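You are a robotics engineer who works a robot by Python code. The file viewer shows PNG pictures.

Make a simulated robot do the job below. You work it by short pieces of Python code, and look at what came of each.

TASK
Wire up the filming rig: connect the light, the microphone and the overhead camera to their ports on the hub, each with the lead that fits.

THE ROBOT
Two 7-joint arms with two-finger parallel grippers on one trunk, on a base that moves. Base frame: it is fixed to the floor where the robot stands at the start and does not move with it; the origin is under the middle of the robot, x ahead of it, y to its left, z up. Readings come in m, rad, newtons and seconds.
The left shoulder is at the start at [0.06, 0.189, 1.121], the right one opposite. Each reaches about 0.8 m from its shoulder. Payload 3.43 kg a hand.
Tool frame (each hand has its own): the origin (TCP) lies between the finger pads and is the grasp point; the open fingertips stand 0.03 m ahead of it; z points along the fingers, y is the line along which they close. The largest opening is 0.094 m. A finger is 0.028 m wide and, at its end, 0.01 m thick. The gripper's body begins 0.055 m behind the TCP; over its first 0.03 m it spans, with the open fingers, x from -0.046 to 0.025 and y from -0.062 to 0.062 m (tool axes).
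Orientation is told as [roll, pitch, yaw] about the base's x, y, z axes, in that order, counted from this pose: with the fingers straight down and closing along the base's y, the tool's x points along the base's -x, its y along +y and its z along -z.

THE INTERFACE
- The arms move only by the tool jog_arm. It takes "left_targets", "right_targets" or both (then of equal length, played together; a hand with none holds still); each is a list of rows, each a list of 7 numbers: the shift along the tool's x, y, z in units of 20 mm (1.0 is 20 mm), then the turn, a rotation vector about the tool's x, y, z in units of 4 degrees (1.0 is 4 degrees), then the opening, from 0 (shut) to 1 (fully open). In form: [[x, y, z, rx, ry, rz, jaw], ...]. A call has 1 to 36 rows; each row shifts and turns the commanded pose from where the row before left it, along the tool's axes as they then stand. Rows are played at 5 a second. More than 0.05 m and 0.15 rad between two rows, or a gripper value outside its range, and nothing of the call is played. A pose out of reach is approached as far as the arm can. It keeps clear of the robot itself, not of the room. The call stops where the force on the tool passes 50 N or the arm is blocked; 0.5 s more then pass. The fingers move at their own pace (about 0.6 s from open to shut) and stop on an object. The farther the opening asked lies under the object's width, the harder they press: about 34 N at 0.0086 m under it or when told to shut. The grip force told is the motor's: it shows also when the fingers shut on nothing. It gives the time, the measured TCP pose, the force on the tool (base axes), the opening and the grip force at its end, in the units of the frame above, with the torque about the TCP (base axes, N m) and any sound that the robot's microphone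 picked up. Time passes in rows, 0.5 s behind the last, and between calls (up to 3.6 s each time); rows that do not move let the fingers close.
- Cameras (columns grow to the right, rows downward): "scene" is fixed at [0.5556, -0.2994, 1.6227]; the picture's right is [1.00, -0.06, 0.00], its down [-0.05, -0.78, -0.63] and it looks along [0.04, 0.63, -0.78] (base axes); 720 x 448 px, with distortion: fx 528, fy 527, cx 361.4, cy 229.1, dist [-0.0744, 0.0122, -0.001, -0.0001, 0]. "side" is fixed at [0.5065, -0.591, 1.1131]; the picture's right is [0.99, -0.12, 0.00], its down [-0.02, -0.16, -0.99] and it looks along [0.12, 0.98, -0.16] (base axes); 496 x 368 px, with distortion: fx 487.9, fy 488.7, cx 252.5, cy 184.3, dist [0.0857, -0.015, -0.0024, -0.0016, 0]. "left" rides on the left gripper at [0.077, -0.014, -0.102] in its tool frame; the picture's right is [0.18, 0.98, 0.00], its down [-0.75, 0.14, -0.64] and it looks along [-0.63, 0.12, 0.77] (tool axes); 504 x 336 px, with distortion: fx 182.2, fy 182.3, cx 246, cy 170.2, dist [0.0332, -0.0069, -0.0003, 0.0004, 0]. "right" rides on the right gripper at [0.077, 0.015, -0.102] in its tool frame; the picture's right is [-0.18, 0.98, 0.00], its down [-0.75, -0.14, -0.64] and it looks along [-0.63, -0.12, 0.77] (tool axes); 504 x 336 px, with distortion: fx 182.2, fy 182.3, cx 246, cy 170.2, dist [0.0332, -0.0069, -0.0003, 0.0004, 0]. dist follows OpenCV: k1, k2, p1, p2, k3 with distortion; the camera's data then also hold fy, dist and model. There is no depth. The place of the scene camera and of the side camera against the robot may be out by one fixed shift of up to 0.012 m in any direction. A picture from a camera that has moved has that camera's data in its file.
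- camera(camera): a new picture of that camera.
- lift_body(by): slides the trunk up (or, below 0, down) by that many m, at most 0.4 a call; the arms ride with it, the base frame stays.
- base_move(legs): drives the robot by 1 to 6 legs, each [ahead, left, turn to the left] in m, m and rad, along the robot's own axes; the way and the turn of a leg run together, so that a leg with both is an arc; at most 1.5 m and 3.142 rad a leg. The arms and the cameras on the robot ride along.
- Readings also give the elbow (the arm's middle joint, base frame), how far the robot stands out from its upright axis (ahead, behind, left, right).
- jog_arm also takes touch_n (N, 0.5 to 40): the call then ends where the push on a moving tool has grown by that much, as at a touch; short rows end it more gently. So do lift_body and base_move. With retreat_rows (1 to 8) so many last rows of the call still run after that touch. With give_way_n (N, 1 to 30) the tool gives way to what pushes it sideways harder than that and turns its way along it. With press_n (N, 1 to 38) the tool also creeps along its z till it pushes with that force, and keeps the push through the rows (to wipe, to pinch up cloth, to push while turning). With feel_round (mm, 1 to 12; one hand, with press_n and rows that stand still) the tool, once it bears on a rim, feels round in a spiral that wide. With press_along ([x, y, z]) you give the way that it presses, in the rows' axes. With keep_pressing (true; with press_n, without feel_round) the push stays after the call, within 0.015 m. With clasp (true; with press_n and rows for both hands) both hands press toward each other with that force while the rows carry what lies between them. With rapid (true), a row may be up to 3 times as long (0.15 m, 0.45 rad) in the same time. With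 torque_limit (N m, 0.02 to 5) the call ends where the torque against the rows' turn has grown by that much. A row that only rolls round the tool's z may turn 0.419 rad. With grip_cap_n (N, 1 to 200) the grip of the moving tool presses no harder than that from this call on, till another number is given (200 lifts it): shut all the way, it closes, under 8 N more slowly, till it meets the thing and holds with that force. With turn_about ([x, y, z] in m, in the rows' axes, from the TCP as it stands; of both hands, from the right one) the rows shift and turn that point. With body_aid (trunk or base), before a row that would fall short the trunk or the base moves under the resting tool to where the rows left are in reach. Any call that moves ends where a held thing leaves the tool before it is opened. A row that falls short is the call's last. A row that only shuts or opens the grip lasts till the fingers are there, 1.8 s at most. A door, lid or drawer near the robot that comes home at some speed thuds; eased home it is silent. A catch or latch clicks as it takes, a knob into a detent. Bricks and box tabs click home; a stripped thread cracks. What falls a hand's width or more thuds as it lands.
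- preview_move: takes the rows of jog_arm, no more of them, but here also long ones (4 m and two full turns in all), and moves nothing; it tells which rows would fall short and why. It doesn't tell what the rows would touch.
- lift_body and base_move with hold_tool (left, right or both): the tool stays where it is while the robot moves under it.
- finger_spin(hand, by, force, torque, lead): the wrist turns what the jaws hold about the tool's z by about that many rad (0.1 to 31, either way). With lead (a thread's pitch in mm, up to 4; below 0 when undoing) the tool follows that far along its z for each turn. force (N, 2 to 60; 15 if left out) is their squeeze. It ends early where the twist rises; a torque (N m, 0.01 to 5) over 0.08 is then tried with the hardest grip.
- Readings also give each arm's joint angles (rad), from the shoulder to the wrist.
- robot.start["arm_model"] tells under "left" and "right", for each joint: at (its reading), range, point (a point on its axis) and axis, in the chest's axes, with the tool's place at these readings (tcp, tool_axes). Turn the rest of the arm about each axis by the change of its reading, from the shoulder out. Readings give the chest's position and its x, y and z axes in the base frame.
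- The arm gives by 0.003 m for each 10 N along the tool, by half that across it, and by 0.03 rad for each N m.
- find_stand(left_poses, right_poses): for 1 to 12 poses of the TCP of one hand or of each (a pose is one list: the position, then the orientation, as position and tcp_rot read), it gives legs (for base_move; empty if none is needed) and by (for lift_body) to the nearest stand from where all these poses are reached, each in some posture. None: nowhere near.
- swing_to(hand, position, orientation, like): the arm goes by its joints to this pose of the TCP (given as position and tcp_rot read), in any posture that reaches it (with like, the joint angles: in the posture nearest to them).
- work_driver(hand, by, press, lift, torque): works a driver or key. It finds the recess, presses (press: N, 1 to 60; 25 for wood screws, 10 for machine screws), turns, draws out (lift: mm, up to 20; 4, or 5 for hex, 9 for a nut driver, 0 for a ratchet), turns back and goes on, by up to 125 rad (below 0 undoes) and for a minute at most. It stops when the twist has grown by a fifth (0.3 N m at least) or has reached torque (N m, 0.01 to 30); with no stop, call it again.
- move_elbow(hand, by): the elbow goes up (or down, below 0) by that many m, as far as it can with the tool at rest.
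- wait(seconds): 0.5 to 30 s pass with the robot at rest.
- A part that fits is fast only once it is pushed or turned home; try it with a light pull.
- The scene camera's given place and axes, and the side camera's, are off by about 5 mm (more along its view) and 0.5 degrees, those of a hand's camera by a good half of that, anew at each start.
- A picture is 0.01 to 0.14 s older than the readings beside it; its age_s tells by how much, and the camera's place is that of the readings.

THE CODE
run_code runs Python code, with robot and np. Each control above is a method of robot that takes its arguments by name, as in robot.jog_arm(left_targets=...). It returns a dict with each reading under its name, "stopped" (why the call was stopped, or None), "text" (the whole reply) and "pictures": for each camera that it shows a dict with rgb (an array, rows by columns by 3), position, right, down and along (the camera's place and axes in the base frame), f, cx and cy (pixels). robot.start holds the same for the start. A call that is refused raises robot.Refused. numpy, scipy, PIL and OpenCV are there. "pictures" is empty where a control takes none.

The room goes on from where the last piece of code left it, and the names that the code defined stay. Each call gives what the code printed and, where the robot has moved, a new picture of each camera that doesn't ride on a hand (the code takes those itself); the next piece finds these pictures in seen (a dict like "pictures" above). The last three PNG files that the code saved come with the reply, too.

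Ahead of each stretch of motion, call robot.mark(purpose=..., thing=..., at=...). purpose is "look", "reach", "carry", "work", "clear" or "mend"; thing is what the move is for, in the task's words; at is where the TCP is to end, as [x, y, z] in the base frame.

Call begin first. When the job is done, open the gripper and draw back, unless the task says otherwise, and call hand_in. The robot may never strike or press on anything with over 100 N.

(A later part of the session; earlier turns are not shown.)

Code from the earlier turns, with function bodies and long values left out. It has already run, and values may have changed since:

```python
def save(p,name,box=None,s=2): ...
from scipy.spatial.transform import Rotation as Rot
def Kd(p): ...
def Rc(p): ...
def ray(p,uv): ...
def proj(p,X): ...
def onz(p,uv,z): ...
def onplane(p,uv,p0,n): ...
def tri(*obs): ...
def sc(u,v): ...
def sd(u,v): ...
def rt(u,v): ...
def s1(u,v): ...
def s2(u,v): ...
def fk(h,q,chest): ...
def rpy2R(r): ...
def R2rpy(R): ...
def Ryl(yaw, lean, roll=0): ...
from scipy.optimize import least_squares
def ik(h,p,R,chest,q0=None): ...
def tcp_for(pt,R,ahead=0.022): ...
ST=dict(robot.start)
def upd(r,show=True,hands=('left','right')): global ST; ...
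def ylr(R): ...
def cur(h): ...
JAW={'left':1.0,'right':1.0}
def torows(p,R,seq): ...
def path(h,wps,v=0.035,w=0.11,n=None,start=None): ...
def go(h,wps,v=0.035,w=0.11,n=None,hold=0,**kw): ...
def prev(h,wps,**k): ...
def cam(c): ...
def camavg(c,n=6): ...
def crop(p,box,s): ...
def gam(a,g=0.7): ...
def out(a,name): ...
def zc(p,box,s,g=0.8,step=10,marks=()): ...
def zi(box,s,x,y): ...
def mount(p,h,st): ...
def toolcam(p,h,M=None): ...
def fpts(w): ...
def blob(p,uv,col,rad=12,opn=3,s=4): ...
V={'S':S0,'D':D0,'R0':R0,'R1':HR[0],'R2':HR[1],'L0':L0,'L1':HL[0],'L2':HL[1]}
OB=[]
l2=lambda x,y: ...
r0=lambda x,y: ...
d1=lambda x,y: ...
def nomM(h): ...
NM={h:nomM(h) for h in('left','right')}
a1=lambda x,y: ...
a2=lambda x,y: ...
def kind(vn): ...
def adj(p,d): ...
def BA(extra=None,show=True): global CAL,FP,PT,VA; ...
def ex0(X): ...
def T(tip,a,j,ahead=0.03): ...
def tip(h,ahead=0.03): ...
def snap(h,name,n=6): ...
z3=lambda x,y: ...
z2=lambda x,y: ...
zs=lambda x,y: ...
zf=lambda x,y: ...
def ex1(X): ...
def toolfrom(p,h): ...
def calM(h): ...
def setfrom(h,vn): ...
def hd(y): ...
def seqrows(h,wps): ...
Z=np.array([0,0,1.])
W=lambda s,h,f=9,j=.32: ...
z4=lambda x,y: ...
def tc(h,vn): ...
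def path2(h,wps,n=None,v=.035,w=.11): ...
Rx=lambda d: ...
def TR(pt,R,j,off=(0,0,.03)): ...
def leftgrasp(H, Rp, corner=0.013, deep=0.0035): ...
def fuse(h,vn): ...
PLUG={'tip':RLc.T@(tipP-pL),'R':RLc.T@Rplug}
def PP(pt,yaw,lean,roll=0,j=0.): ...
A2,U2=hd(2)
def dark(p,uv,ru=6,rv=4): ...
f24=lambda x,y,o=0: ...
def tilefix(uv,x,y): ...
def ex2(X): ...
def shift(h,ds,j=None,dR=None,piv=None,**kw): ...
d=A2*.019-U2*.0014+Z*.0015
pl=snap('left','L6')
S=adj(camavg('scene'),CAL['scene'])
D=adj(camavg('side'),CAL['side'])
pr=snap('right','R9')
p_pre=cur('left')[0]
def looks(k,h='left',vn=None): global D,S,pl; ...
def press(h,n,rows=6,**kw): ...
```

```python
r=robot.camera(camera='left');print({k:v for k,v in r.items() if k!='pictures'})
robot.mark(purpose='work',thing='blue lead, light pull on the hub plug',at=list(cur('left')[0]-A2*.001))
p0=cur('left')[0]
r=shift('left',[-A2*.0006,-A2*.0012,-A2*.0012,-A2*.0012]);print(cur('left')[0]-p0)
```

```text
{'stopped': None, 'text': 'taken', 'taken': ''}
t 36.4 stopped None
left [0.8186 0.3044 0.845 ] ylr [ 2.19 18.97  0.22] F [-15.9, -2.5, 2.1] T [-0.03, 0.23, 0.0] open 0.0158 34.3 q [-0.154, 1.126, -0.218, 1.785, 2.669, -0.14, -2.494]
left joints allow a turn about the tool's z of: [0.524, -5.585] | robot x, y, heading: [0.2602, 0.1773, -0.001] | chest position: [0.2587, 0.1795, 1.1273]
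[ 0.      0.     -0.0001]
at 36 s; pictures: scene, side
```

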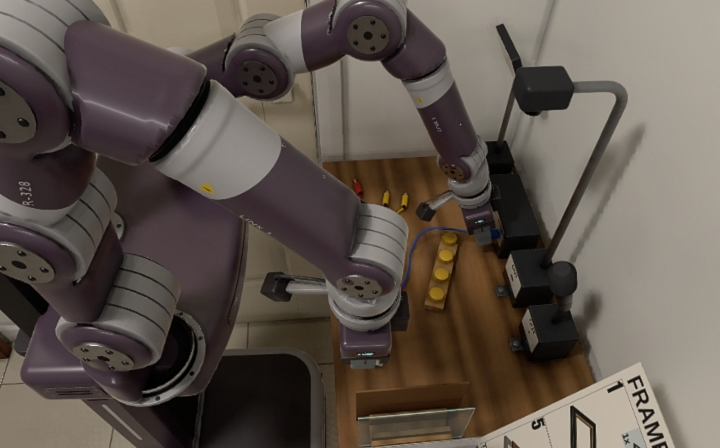

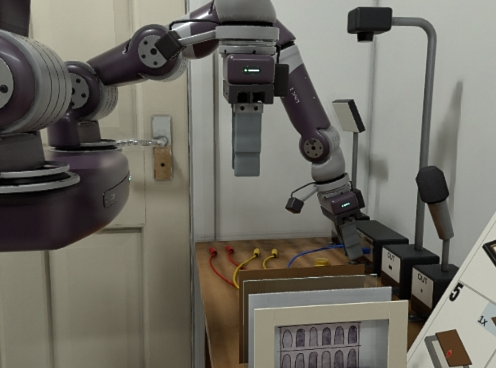

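```python
r=shift('left',[-A2*x for x in(.0025,.005,.0068,.008,.008,.008,.008)]);print(cur('left')[0]-p0)
```

```text
t 37.9 stopped None
left [0.8184 0.3043 0.8446] ylr [ 2.27 19.6   0.11] F [-0.2, 1.4, -0.7] T [0.02, 0.05, 0.12] open 0.0158 34.2 q [-0.155, 1.114, -0.213, 1.806, 2.541, -0.115, -2.363]
left joints allow a turn about the tool's z of: [0.524, -5.411] | robot x, y, heading: [0.2603, 0.1774, -0.001] | chest position: [0.2613, 0.1799, 1.1281]
[-0.0002 -0.0001 -0.0005]
at 38 s; pictures: scene, side
```

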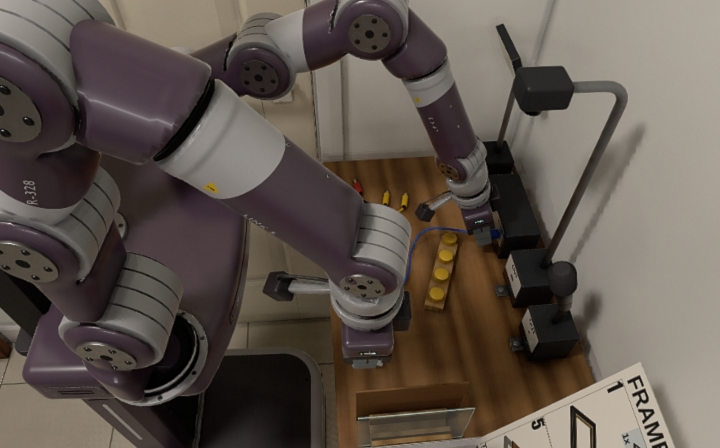

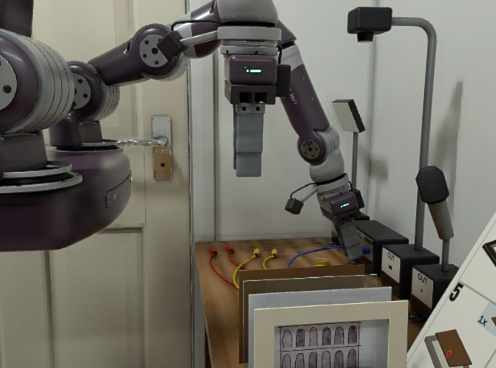

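```python
r=shift('left',[-A2*x for x in(.001,.0017,.0017,.0017,.0017)]);print(cur('left')[0]-p0)
pr=snap('right','R10')
out(zc(pr,(265,60,325,110),18),'b.png')
```

```text
t 39.0 stopped None
left [0.8183 0.3044 0.8446] ylr [ 2.01 19.71  0.  ] F [6.0, -0.2, -3.7] T [-0.02, 0.09, 0.03] open 0.0158 34.0 q [-0.155, 1.11, -0.211, 1.812, 2.515, -0.11, -2.337]
left joints allow a turn about the tool's z of: [0.698, -5.411] | robot x, y, heading: [0.2603, 0.1773, -0.001] | chest position: [0.2623, 0.1804, 1.1271]
[-0.0003  0.     -0.0005]
at 39 s; pictures: scene, side, b.png
```

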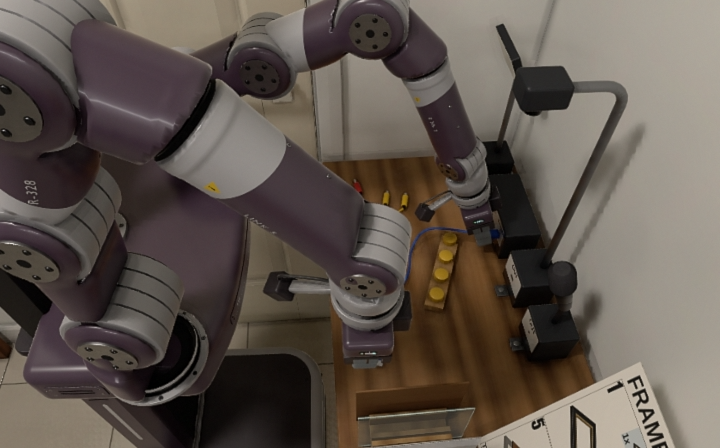

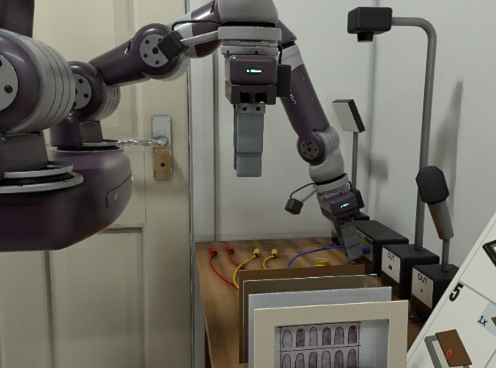

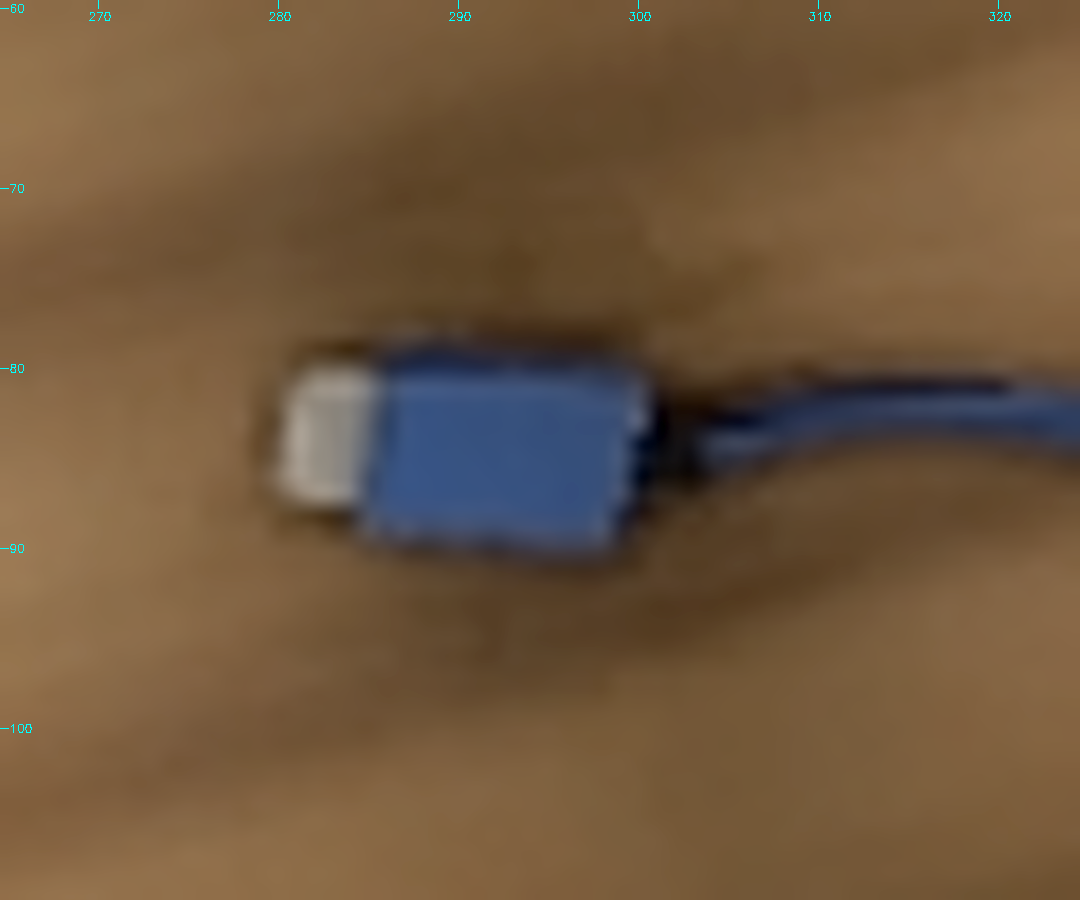

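```python
import inspect
_ls=least_squares
def least_squares(f,x0,**k):
    if k.get('loss')=='soft_l1':
        s=_ls(f,x0,x_scale='jac',max_nfev=15);k.update(max_nfev=15,x_scale='jac');return _ls(f,s.x,**k)
    return _ls(f,x0,**k)
def ex3(X): return ex2(X)+[(X['hubC'][2]-.8266)/.001,(X['b1fl'][2]-.7975)/.001]
BA(ex3,show=False)
for k in('light','hubL','hubM','hubC','cam','mic','y1','r1','b1fl','board'): print(k,PT[k],[(o[0],round(float(np.linalg.norm(proj(VA[o[0]],PT[k])-o[2])),1)) for o in OB if o[1]==k])
print(CAL)
ZT=.7815
X=np.array([onz(VA['R10'],zi((265,60),18,*q),ZT+.009) for q in[(385,375),(362,540),(650,378),(615,548)]]);d=X[:2].mean(0)-X[2:].mean(0)
fb=X[:2].mean(0);yb=np.degrees(np.arctan2(d[1],d[0]));print(X,fb,np.linalg.norm(d),yb)
a,u=hd(yb)
pL,RLc=cur('left');JAW['left']=.34
hov=T(np.r_[fb[:2],ZT]-a*.014+Z*.04,(yb,20),.38)
wl=[(pL-RLc[:,2]*.04,RLc,.34),(np.array([.72,.22,.91]),Ryl(-40,20),.38),(hov[0],Ryl(*hov[1]),.38)]
rl=[[0,0,0,0,0,0,.34]]*2+path2('left',wl,v=.03,w=.12)
print(hov,len(rl),robot.preview_move(left_targets=rl)['text'])
```

```text
light [0.8502 0.5007 0.8246] [('S', 0.2), ('D', 0.2), ('R0', 0.2), ('L5', 0.0), ('R6', 0.0), ('R7', 0.0)]
hubL [0.8536 0.4059 0.8246] [('S', 0.4), ('D', 0.2), ('R0', 0.1), ('L5', 0.0)]
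hubM [0.8554 0.3563 0.8246] [('S', 0.1), ('D', 0.1)]
hubC [0.8572 0.3059 0.8248] [('D', 0.1), ('R8', 0.2), ('L5', 0.0), ('S', 0.4)]
cam [0.8608 0.2063 0.8246] [('S', 0.2), ('D', 0.2), ('L5', 0.0), ('R8', 0.3), ('L3', 0.3)]
mic [0.8647 0.0965 0.8245] [('S', 0.4), ('D', 0.1), ('L5', 0.0), ('L4', 0.2)]
y1 [0.6528 0.4394 0.7873] [('S', 0.1), ('D', 0.3), ('R0', 0.3), ('R2', 0.3), ('L0', 0.2), ('L2', 0.2), ('R3', 0.2)]
r1 [0.5572 0.4625 0.7874] [('S', 0.2), ('D', 0.1), ('R0', 0.5), ('R2', 0.4), ('L0', 0.5), ('L2', 0.2), ('R3', 0.1)]
b1fl [0.6143 0.0831 0.7975] [('R3', 0.2), ('R2', 0.3), ('S', 0.3)]
board [ 0.569  -0.0226  0.91  ] [('S', 0.7), ('D', 0.2), ('R2', 0.2), ('R3', 0.2)]
{'scene': array([ 0.003 , -0.0009,  0.0064, -0.0134, -0.0016, -0.0126]), 'side': array([ 0.0068,  0.0018,  0.0003, -0.0029,  0.0012, -0.0031]), 'right': array([-0.0016, -0.0015,  0.0046,  0.0021,  0.0009,  0.0016]), 'left': array([ 0.0028,  0.0019, -0.0011, -0.0001,  0.003 ,  0.0036])}
[[0.6062 0.0787 0.7905]
 [0.6219 0.0754 0.7905]
 [0.6127 0.1064 0.7905]
 [0.629  0.1027 0.7905]] [0.6141 0.077  0.7905] 0.02833146501527556 -103.82433874900242
(array([0.6199, 0.1006, 0.8497]), (np.float64(-103.82433874900242), 20), 0.38) 23 left hand would fall short: row 8, 9, 10, 11, 12, 13, 14, 15, 16, 17, 18 (row 8: joint 5 at its end (1 is at the shoulder); short by 0.012 m and 0.087 rad; another posture of the arm reaches the last pose; with body_aid the robot looks for a place from which the rows are in reach)
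at 39 s; pictures: scene, side
```

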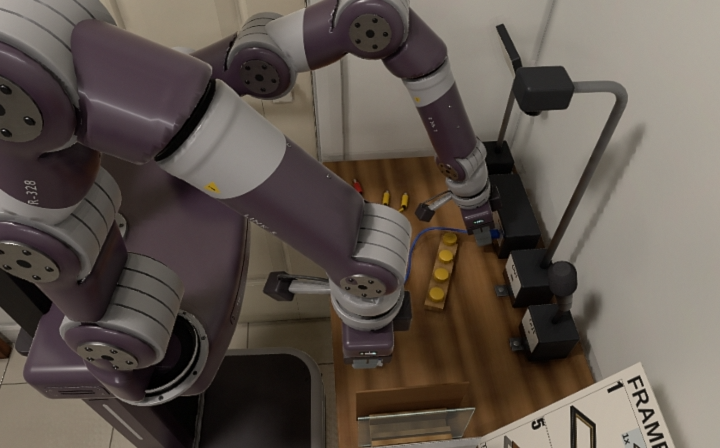

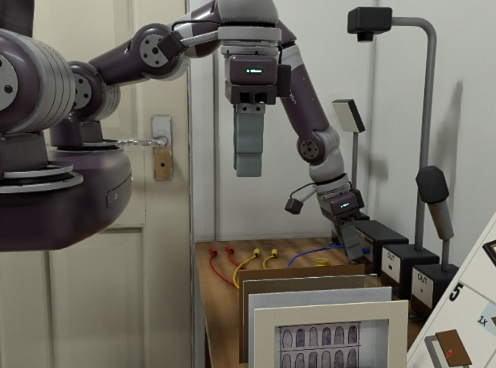

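```python
CH=np.array(ST['chest position']);qn=np.array(ST['left_joint angles'])
print(fk('left',qn,CH)[0],pL)
pret=pL-RLc[:,2]*.055
q1,*e=ik('left',pret,RLc,CH,qn);print(q1.round(2),e)
ptg=hov[0]+Z*.10;Rtg=Ryl(*hov[1])
q2,*e=ik('left',ptg,Rtg,CH,[-.7,.6,.25,1.7,.5,.6,-1.6]);print(q2.round(2),e)
for s in np.linspace(0,1,8):
    p_,R_,J=fk('left',q1+(q2-q1)*s,CH);print(round(s,2),p_,ylr(R_).round(0),'cam',p_+R_@NM['left'][0],'elbow',J[3])
CH2=CH-Z*.1
for k,pt,yaw,ln in [('b2',(.617,.09,.786),-104,20),('cam',(.845,.206,.82),2,20),('y2',(.692,.43,.786),79,20),('hubL',(.838,.406,.82),2,20),('light',(.835,.5,.82),2,20),('r1',(.557,.462,.786),104,20),('r2',(.595,.472,.786),105,27),('mic',(.85,.096,.82),2,27)]:
    R_=Ryl(yaw,ln);q,*e=ik('left',np.array(pt)-R_[:,2]*.03,R_,CH2,[0,.7,0.,1.8,0,.5,np.radians(yaw)]);print(k,q.round(2),np.round(e,1),'elbow',fk('left',q,CH2)[2][3])
rl=[[0,0,0,0,0,0,.34]]*2+path2('left',[(pret,RLc,.38)],v=.025)
rr=path2('right',[(np.array([.46,-.20,1.08]),Ryl(-25,0),.3)],n=len(rl),v=.045)
rl+=[[0,0,0,0,0,0,.38]]*(len(rr)-len(rl))
print(len(rl),len(rr),robot.preview_move(left_targets=rl,right_targets=rr)['text'])
```

```text
[0.8188 0.3044 0.8462] [0.8183 0.3044 0.8446]
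[-0.16  0.95 -0.22  1.94  2.68 -0.15 -2.5 ] [np.float64(0.00034483938639722004), np.float64(0.0003679269290161743)]
[-0.56  0.45  0.35  1.82  0.7   0.53 -1.86] [np.float64(0.0002547309824492982), np.float64(0.00018130998011510512)]
0.0 [0.7998 0.3038 0.8964] [ 2. 20.  0.] cam [0.6934 0.2855 0.9664] elbow [0.5792 0.3259 1.3148]
0.14 [0.8091 0.2668 0.9135] [-12.  25.   2.] cam [0.6949 0.2745 0.9723] elbow [0.5703 0.3125 1.3228]
0.29 [0.8059 0.2224 0.9289] [-27.  29.   4.] cam [0.6936 0.2595 0.9794] elbow [0.5602 0.3002 1.3302]
0.43 [0.7879 0.1767 0.9409] [-42.  31.   5.] cam [0.6877 0.2428 0.9871] elbow [0.5488 0.289  1.3371]
0.57 [0.7557 0.1366 0.9486] [-58.  31.   5.] cam [0.6768 0.2271 0.9947] elbow [0.5365 0.2791 1.3433]
0.71 [0.7129 0.1083 0.9519] [-74.  29.   5.] cam [0.6621 0.2152 1.0022] elbow [0.5234 0.2706 1.3488]
0.86 [0.6653 0.0959 0.9517] [-89.  25.   3.] cam [0.6459 0.2089 1.0101] elbow [0.5096 0.2636 1.3537]
1.0 [0.6199 0.1006 0.9497] [-104.   20.   -0.] cam [0.6314 0.2082 1.0192] elbow [0.4953 0.258  1.3578]
b2 [-0.57  0.6   0.23  1.89  0.85  0.45 -2.03] [0. 0.] elbow [0.5163 0.2442 1.2395]
cam [-0.36  0.86 -0.03  1.55 -0.3   0.46  0.64] [0. 0.] elbow [0.5661 0.2769 1.2125]
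y2 [-0.05  0.5   0.36  1.88 -0.82  0.48  2.18] [0. 0.] elbow [0.5411 0.3574 1.2433]
hubL [ 0.08  0.76  0.    1.72  0.05  0.31 -0.09] [0. 0.] elbow [0.5651 0.3876 1.2333]
light [ 0.29  0.8  -0.    1.65  0.24  0.37 -0.46] [0. 0.] elbow [0.5622 0.4398 1.2253]
r1 [ 0.06  0.12  0.74  2.06 -0.89  0.44  2.61] [0. 0.] elbow [0.483  0.378  1.2629]
r2 [ 0.    0.38  0.5   2.02 -0.93  0.58  2.71] [0. 0.] elbow [0.5248 0.3685 1.2498]
mic [-0.58  0.97 -0.03  1.36 -0.56  0.52  1.06] [0. 0.] elbow [0.5551 0.2152 1.1836]
8 8 every row is in reach
at 39 s; pictures: scene, side
```

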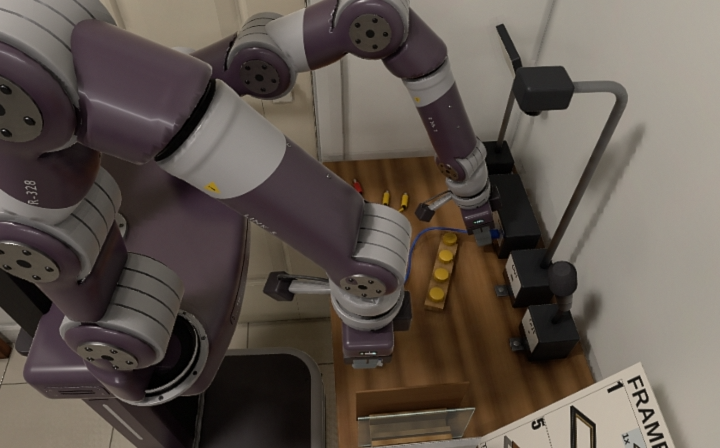

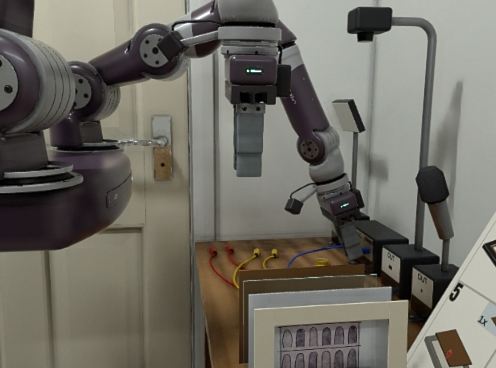

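```python
pret2=np.array([.765,.30,.92])
rl=[[0,0,0,0,0,0,.34]]*2+path2('left',[(pL-RLc[:,2]*.035,RLc,.38),(pret2,RLc,.38)],v=.025)
rr=path2('right',[(np.array([.46,-.20,1.08]),Ryl(-25,0),.3)],n=len(rl),v=.045)
assert len(rr)==len(rl)
tx=robot.preview_move(left_targets=rl,right_targets=rr)['text'];print(tx)
if 'every row' in tx:
    robot.mark(purpose='clear',thing='blue lead, hub plug',at=list(pret2))
    upd(robot.jog_arm(left_targets=rl,right_targets=rr));JAW['left']=.38
    robot.mark(purpose='reach',thing='blue lead, second plug',at=list(hov[0]))
    upd(robot.swing_to(hand='left',position=[float(x) for x in ptg],orientation=[float(x) for x in R2rpy(Rtg)],like=[float(x) for x in q2]),hands=('left',))
    pl=snap('left','L7')
    upd(robot.lift_body(by=-0.10))
    pl=snap('left','L8')
    out(zc(pl,(0,0,504,240),2.4,step=50),'a.png')
    out(zc(pl,(205,70,285,140),12,marks=proj(pl,X)),'b.png')
```

```text
every row is in reach
t 42.2 stopped None
left [0.7629 0.299  0.92  ] ylr [ 2.12 19.77  0.16] F [-0.8, 0.5, 0.2] T [-0.04, 0.01, 0.03] open 0.036 0.0 q [-0.194, 0.812, -0.185, 2.091, 2.419, -0.115, -2.21]
right [ 0.4598 -0.2003  1.0816] ylr [-24.81   0.29   0.23] F [0.4, -0.2, 0.2] T [-0.01, 0.03, -0.01] open 0.0279 0.1 q [0.949, -0.168, 0.188, 2.285, 0.009, 0.834, -0.522]
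left joints allow a turn about the tool's z of: [0.698, -5.585] | right joints allow a turn about the tool's z of: [3.491, -2.443] | robot x, y, heading: [0.2602, 0.1774, -0.001] | chest position: [0.2605, 0.181, 1.1284]
t 44.4 stopped None
left [0.6206 0.1003 0.9486] ylr [-104.05   20.11   -0.16] F [0.3, -0.2, -0.8] T [0.01, -0.01, 0.0] open 0.036 0.1 q [-0.564, 0.721, -0.175, 2.105, 0.754, 0.499, -1.923]
robot x, y, heading: [0.2602, 0.1774, -0.001] | chest position: [0.2601, 0.1805, 1.1284]
t 46.2 stopped None
left [0.6205 0.1006 0.8503] ylr [-103.88   20.11   -0.16] F [0.6, -0.4, 0.4] T [0.01, 0.01, -0.01] open 0.036 0.0 q [-0.562, 0.721, -0.169, 2.1, 0.754, 0.499, -1.923]
right [ 0.4596 -0.2011  0.9817] ylr [-24.81   0.29   0.23] F [-0.1, -0.4, 0.5] T [-0.03, -0.01, -0.03] open 0.0279 0.0 q [0.949, -0.152, 0.162, 2.3, 0.007, 0.827, -0.52]
robot x, y, heading: [0.2602, 0.1774, -0.001] | chest position: [0.2605, 0.1782, 1.0284]
at 46 s; pictures: scene, side, a.png, b.png
```

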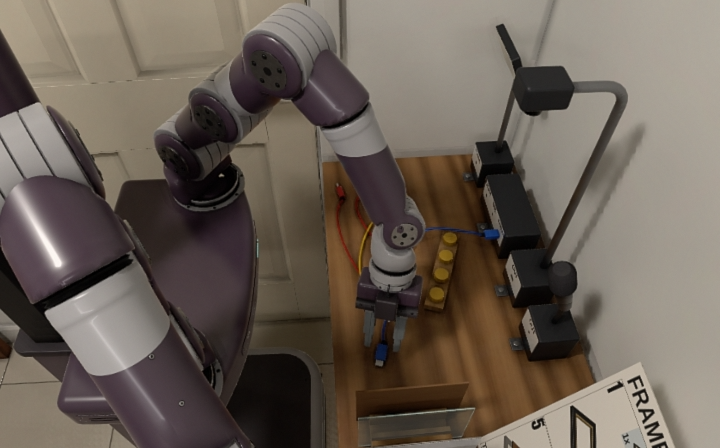

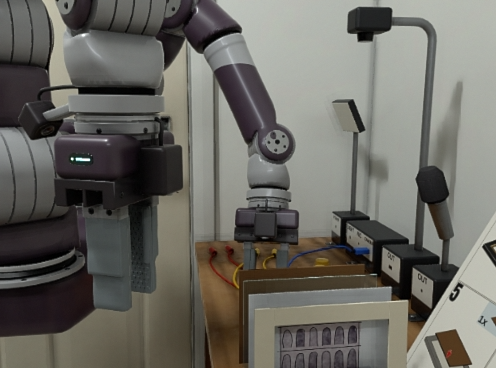

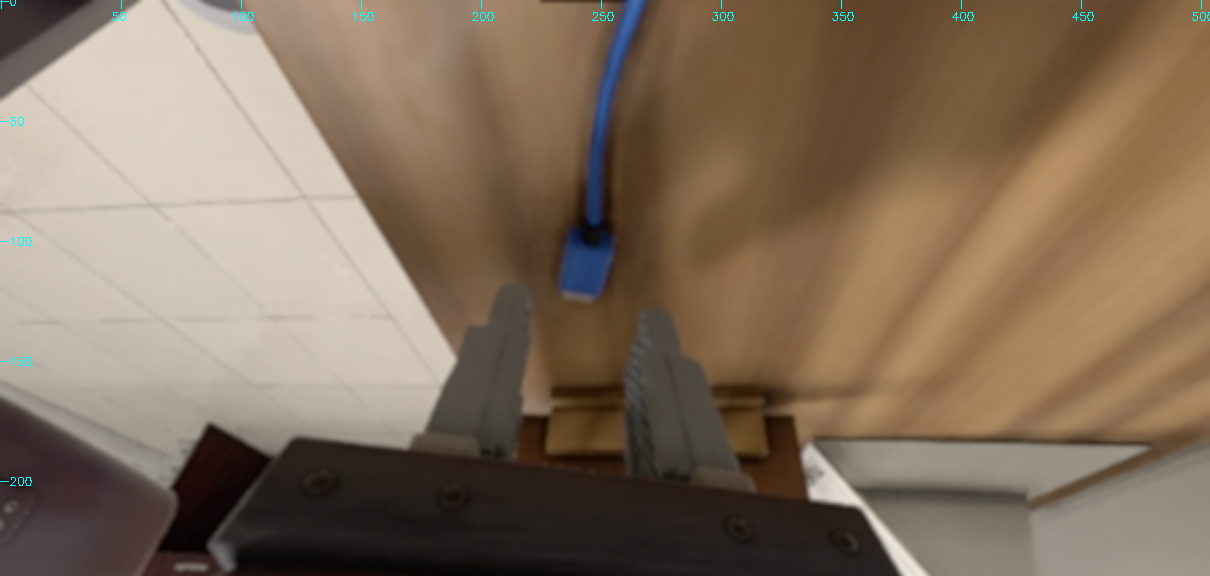

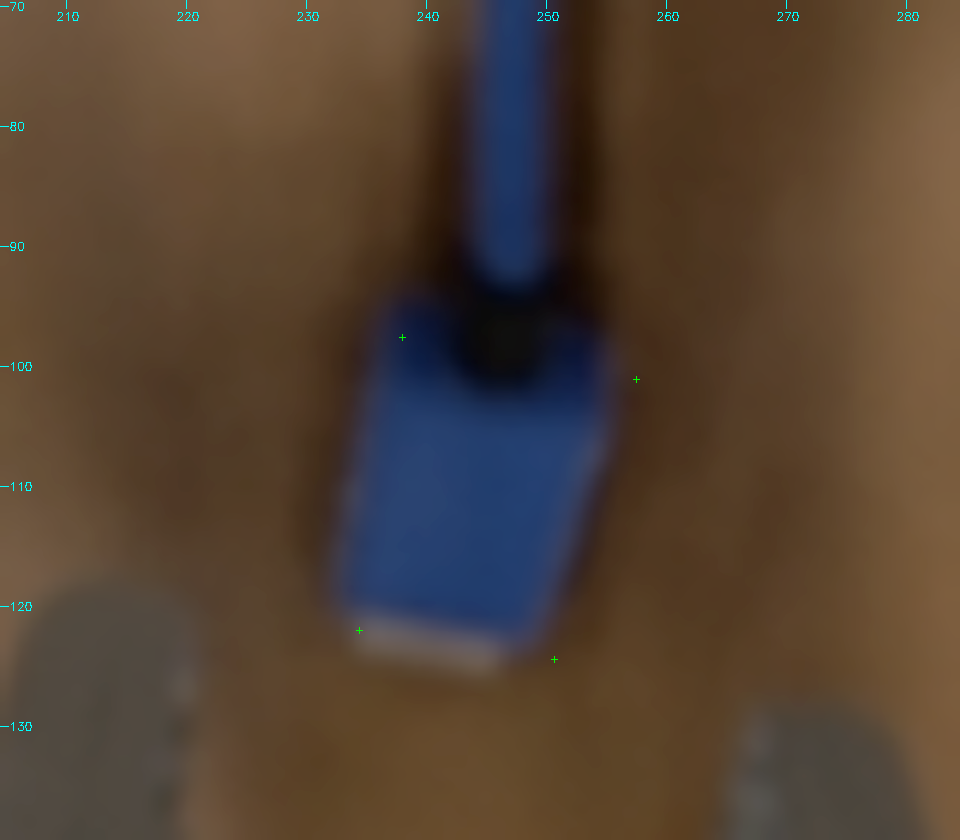

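```python
setfrom('left','L8');print(cur('left')[0])
X=np.array([onz(VA['L8'],zi((205,70),12,*q),ZT+.009) for q in[(335,606),(538,647),(373,375),(615,410)]]);d=X[:2].mean(0)-X[2:].mean(0)
fb=X[:2].mean(0);yb=np.degrees(np.arctan2(d[1],d[0]));print(X,fb,np.linalg.norm(d),yb,np.linalg.norm(X[0]-X[1]),np.linalg.norm(X[2]-X[3]))
yb=(yb-103.8)/2;a,u=hd(yb);cen=np.r_[X.mean(0)[:2],ZT]
g=cen-a*.003
wps=[T(g+Z*.02,(yb,20),.34),T(g+Z*.0053,(yb,20),.34)]
robot.mark(purpose='reach',thing='blue lead, second plug',at=list(wps[-1][0]))
rows=path('left',wps,v=.012)
upd(robot.jog_arm(left_targets=rows+[[0,0,0,0,0,0,0.]]),hands=('left',));JAW['left']=0.
pl=snap('left','L9');S=adj(camavg('scene'),CAL['scene'])
out(np.hstack([zc(pl,(215,110,275,170),12),zc(S,(352,320,412,380),12)]),'b.png')
```

```text
[0.6194 0.0998 0.8486]
[[0.6046 0.0813 0.7905]
 [0.6207 0.0767 0.7905]
 [0.6102 0.1033 0.7905]
 [0.6274 0.1    0.7905]] [0.6126 0.079  0.7905] 0.023487195447536007 -105.33527002995199 0.016744386156526608 0.01748554155553955
t 48.1 stopped None
left [0.6196 0.1042 0.8167] ylr [-104.47   19.88    0.11] F [0.6, 1.3, -0.2] T [0.02, 0.01, 0.01] open 0.016 34.2 q [-0.557, 0.784, -0.124, 2.084, 0.878, 0.436, -2.08]
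left joints allow a turn about the tool's z of: [0.873, -5.061] | robot x, y, heading: [0.2602, 0.1774, -0.001] | chest position: [0.2606, 0.1782, 1.0284]
at 48 s; pictures: scene, side, b.png
```

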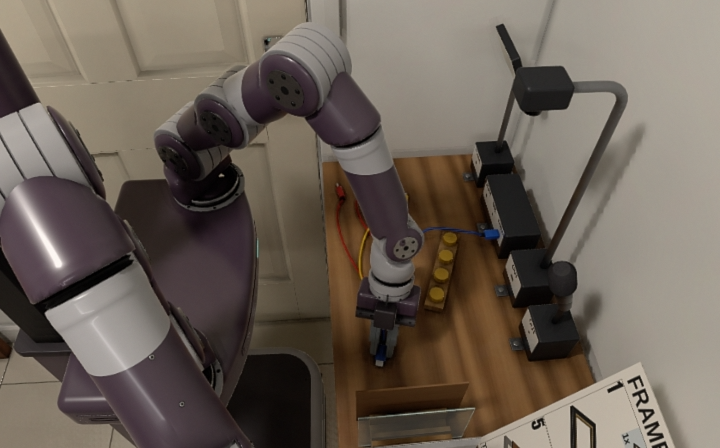

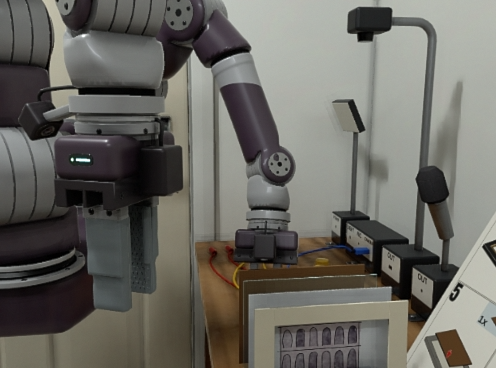

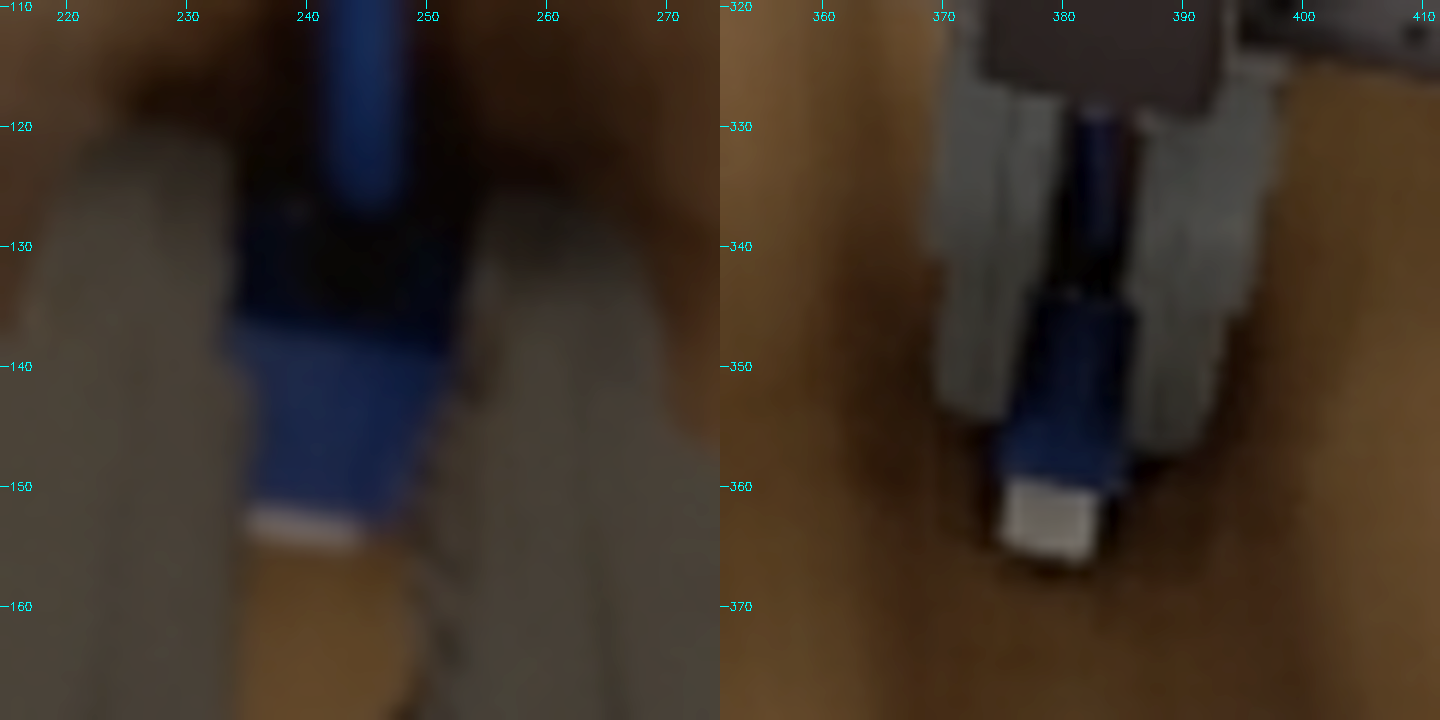

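```python
q=tc('left','L9');R20=Ryl(0,20);ax=R20.T@[1,0,0];up=R20.T@[0,0,1.]
ptop=np.array([0,0,.03])+up*(.0045-.0015)
f_=onplane(q,zi((215,110),12,320,513),ptop,up);r_=onplane(q,zi((215,110),12,340,335),ptop,up);print(f_,r_,(f_-r_)@ax,(f_-[0,0,.03])@ax)
PLUG['tip']=f_-up*.0045+ax*.0105;PLUG['tip'][1]=0;print(PLUG['tip'])
ST['left_position'],Rf=fuse('left','L9');ST['left_tcp_rot']=R2rpy(Rf)
wl=[PP((.617,.075,.83),-98,20),PP((.72,.115,.885),-50,20),PP((.81,.19,.865),-6,20),PP(PT['cam']-A2*.016,2,20)]
rl=path2('left',wl,v=.028,w=.115)
tx=robot.preview_move(left_targets=rl)['text'];print(len(rl),tx)
if 'every row' in tx:
    robot.mark(purpose='carry',thing='blue lead, second plug to the overhead camera',at=list(wl[-1][0]))
    upd(robot.jog_arm(left_targets=rl),hands=('left',))
    pl=snap('left','L10');S=adj(camavg('scene'),CAL['scene']);D=adj(camavg('side'),CAL['side'])
    setfrom('left','L10');pL,RLc=cur('left');tp=pL+RLc@PLUG['tip'];print(tp,PT['cam'])
    BX={}
    def three(k,back=.008,r=20,s=12):
        o=[]
        for nm,p_ in(('S',S),('D',D),('L',pl)):
            u,v=np.round(proj(p_,PT[k]-A2*back)).astype(int);BX[nm]=((u-r,v-r),s);o.append(zc(p_,(u-r,v-r,u+r,v+r),s,g=.65,marks=proj(p_,[tp,PT[k]])))
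        out(np.hstack(o),'b.png')
    three('cam')
```

```text
[-0.0155  0.0019  0.0324] [0.0036 0.0002 0.0255] 0.02033563400504188 0.015369417873385832
[-0.0238  0.      0.0403]
21 every row is in reach
t 52.8 stopped None
left [0.8072 0.2025 0.8545] ylr [ 1.9  20.34  0.32] F [0.6, -0.4, -0.3] T [-0.04, 0.0, 0.01] open 0.016 34.5 q [-0.387, 0.862, -0.171, 1.752, -0.384, 0.396, 0.75]
left joints allow a turn about the tool's z of: [3.665, -2.269] | robot x, y, heading: [0.2602, 0.1774, -0.001] | chest position: [0.2607, 0.1784, 1.0284]
[0.8423 0.2044 0.8236] [0.8608 0.2063 0.8246]
at 53 s; pictures: scene, side, b.png
```

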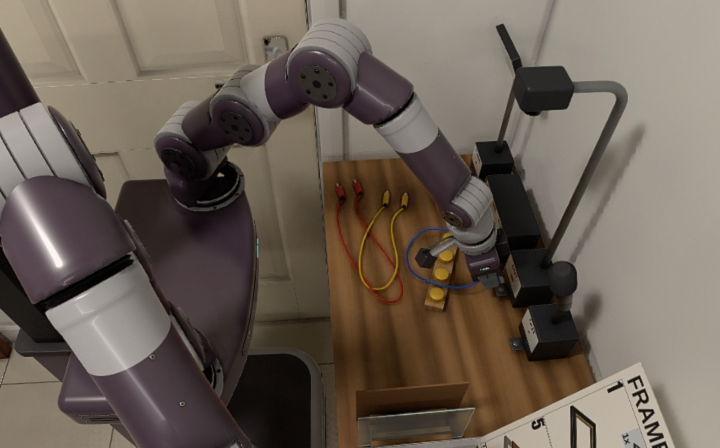

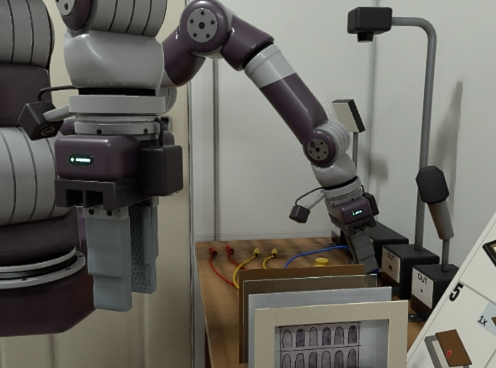

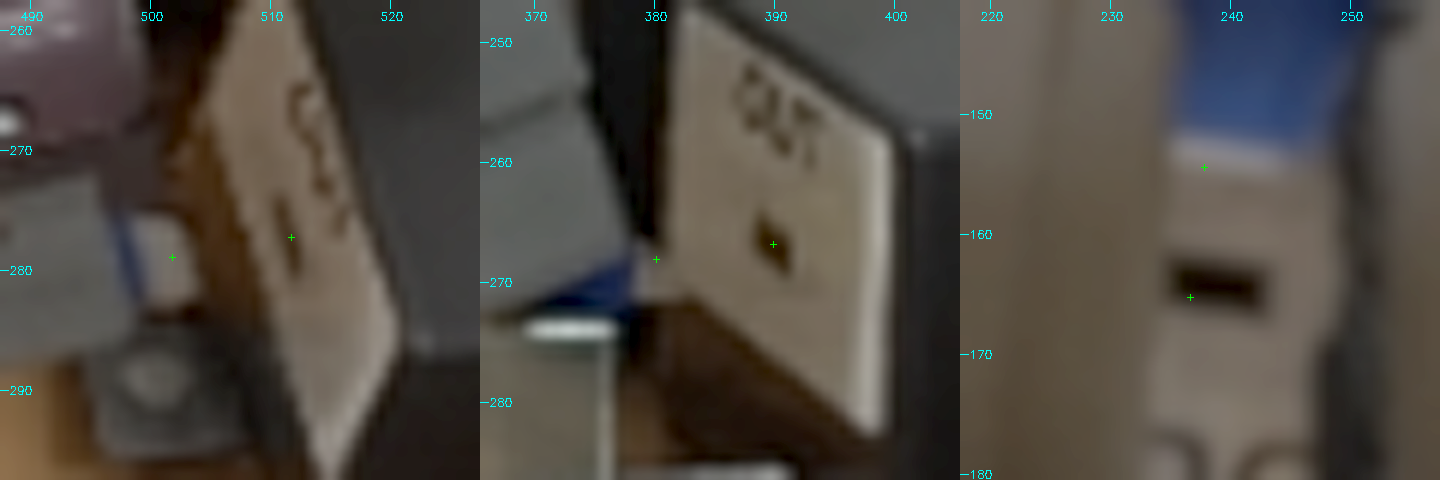

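```python
S=adj(camavg('scene',12),CAL['scene']);D=adj(camavg('side',12),CAL['side'])
q=tc('left','L10')
def plugpts(tp,Rp): return np.array([tp+Rp@[x,y,z] for x,y,z in[(0,-.006,.00225),(0,.006,.00225),(-.0105,-.008,.0045),(-.0105,.008,.0045),(-.038,-.008,.0045),(-.038,.008,.0045),(-.0105,-.008,-.0045),(-.038,-.008,-.0045),(-.047,0,0)]])
out(np.hstack([zc(pl,(225,115,262,172),16,g=.6,marks=proj(q,plugpts(PLUG['tip'],R20.T))),zc(V['L6'],(225,130,262,187),16,g=.6,marks=proj(q,plugpts(np.array([-.0383,0,.0329]),R20.T)))]),'a.png')
out(zc(D,(345,245,400,285),22,g=.55,marks=proj(D,plugpts(tp,RLc@R20.T))),'b.png')
out(zc(S,(465,260,520,300),22,g=.55,marks=proj(S,plugpts(tp,RLc@R20.T))),'c.png')
```

```text
at 53 s; pictures: a.png, b.png, c.png
```

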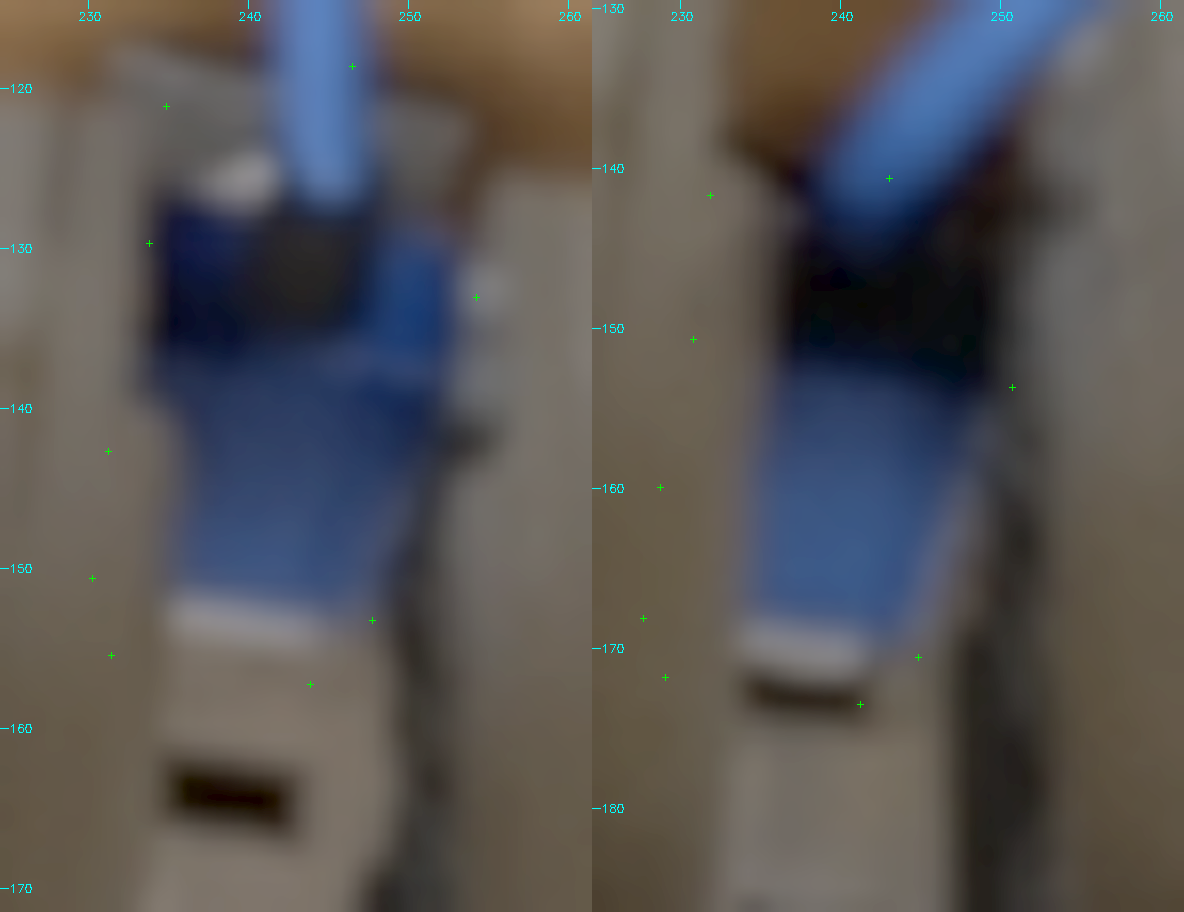

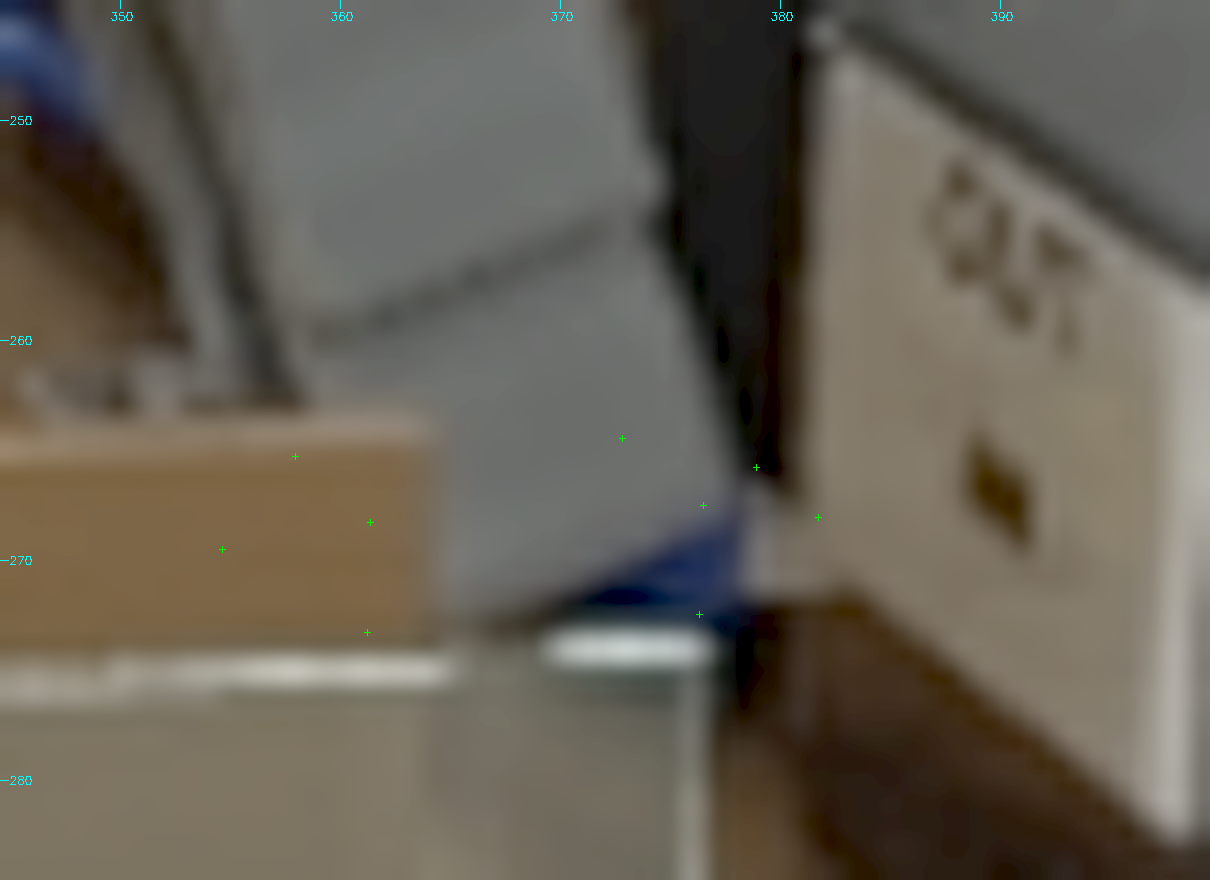

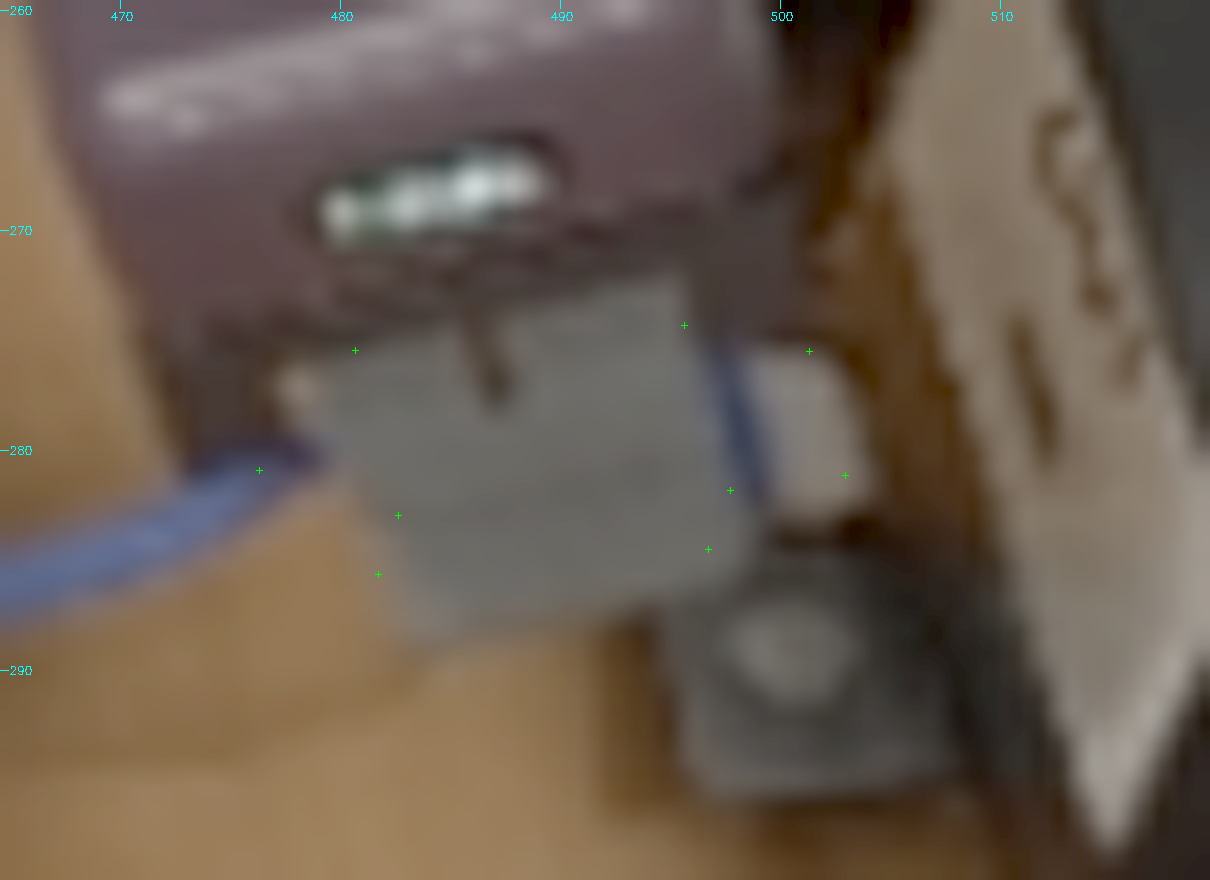

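```python
def prof(p,u0,v0,u1,v1,ch,w=1.5):
    from scipy.ndimage import map_coordinates
    vs=np.arange(v0,v1+.01,.5);us=u0+(u1-u0)*(vs-v0)/(v1-v0);a=p['rgb'].astype(float)
    return vs,np.array([[np.mean([map_coordinates(a[...,c],[[v+d*.14],[u+d]],order=1)[0] for d in np.linspace(-w,w,5)]) for c in range(3)] for u,v in zip(us,vs)])
def fitv(feats,q,loc,ahead):
    def f(x):
        R=Ryl(0,20+x[2]).T;o=np.array([0,0,.03])+ax*x[0]/1000+up*x[1]/1000
        return np.r_[[proj(q,o+R@[l[0]/1000,0,l[1]/1000])[1]-v for l,v in zip(loc,feats)],(x[0]-ahead)/.7]
    s=_ls(f,[ahead,-3,0]);return s.x,s.fun
R1=Ryl(0,19.7).T;o1=np.array([-.0383,0,.0329])-R1[:,0]*.0102+R1[:,2]*.0005
f1=[(237,171.7),(238,168.7),(242,152.6),(241.5,144)];hs=[2.25,4.5,4.5,2.2]
loc=[]
for uv,h_ in zip(f1,hs):
    P_=onplane(q,uv,o1+R1[:,2]*h_/1000,R1[:,2]);loc.append(((P_-o1)@R1[:,0]*1000,h_))
print(loc)
x,res=fitv([154.5,152.0,137.0,127.5],q,loc,17.2);print(x,res)
loc2=[(10,2.25),(-.5,4.5),(-26.5,4.5),(-27.5,-4.5),(-36.5,2.2)]
print(fitv([154.5,152.0,137.0,127.6,127.5],q,loc2,17.2))
print('plug1',fitv([171.7,168.7,152.6,142,144],q,loc2,(o1-[0,0,.03])@ax*1000))
print('on table',[ (onz(VA['L8'],zi((205,70),12,*w),ZT+h_)-np.r_[fb[:2],0])@a for w,h_ in[((425,660),.00675),((437,626),.009),((495,393),.009),((500,300),0),((512,290),.0067)]])
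```

```text
[(np.float64(6.911818661528178), 2.25), (np.float64(-2.6218271488757536), 4.5), (np.float64(-27.918993268833045), 4.5), (np.float64(-35.557430465705785), 2.2)]
[17.1863 -1.6192  6.8018] [ 0.1488 -0.0487 -0.6241  0.5316 -0.0196]
(array([17.2312, -2.9937,  9.1293]), array([ 0.1554, -0.0254,  0.3638, -0.6808,  0.1681,  0.0445]))
plug1 (array([26.7461,  9.3796,  1.4652]), array([-0.1874, -0.299 ,  0.2993,  1.1043, -0.8897, -0.0479]))
on table [np.float64(0.00625954537607488), np.float64(-7.022119468468462e-05), np.float64(-0.02346419436118378), np.float64(-0.024209316981209032), np.float64(-0.03029298142918932)]
at 53 s; pictures: none, as the robot has not moved
```

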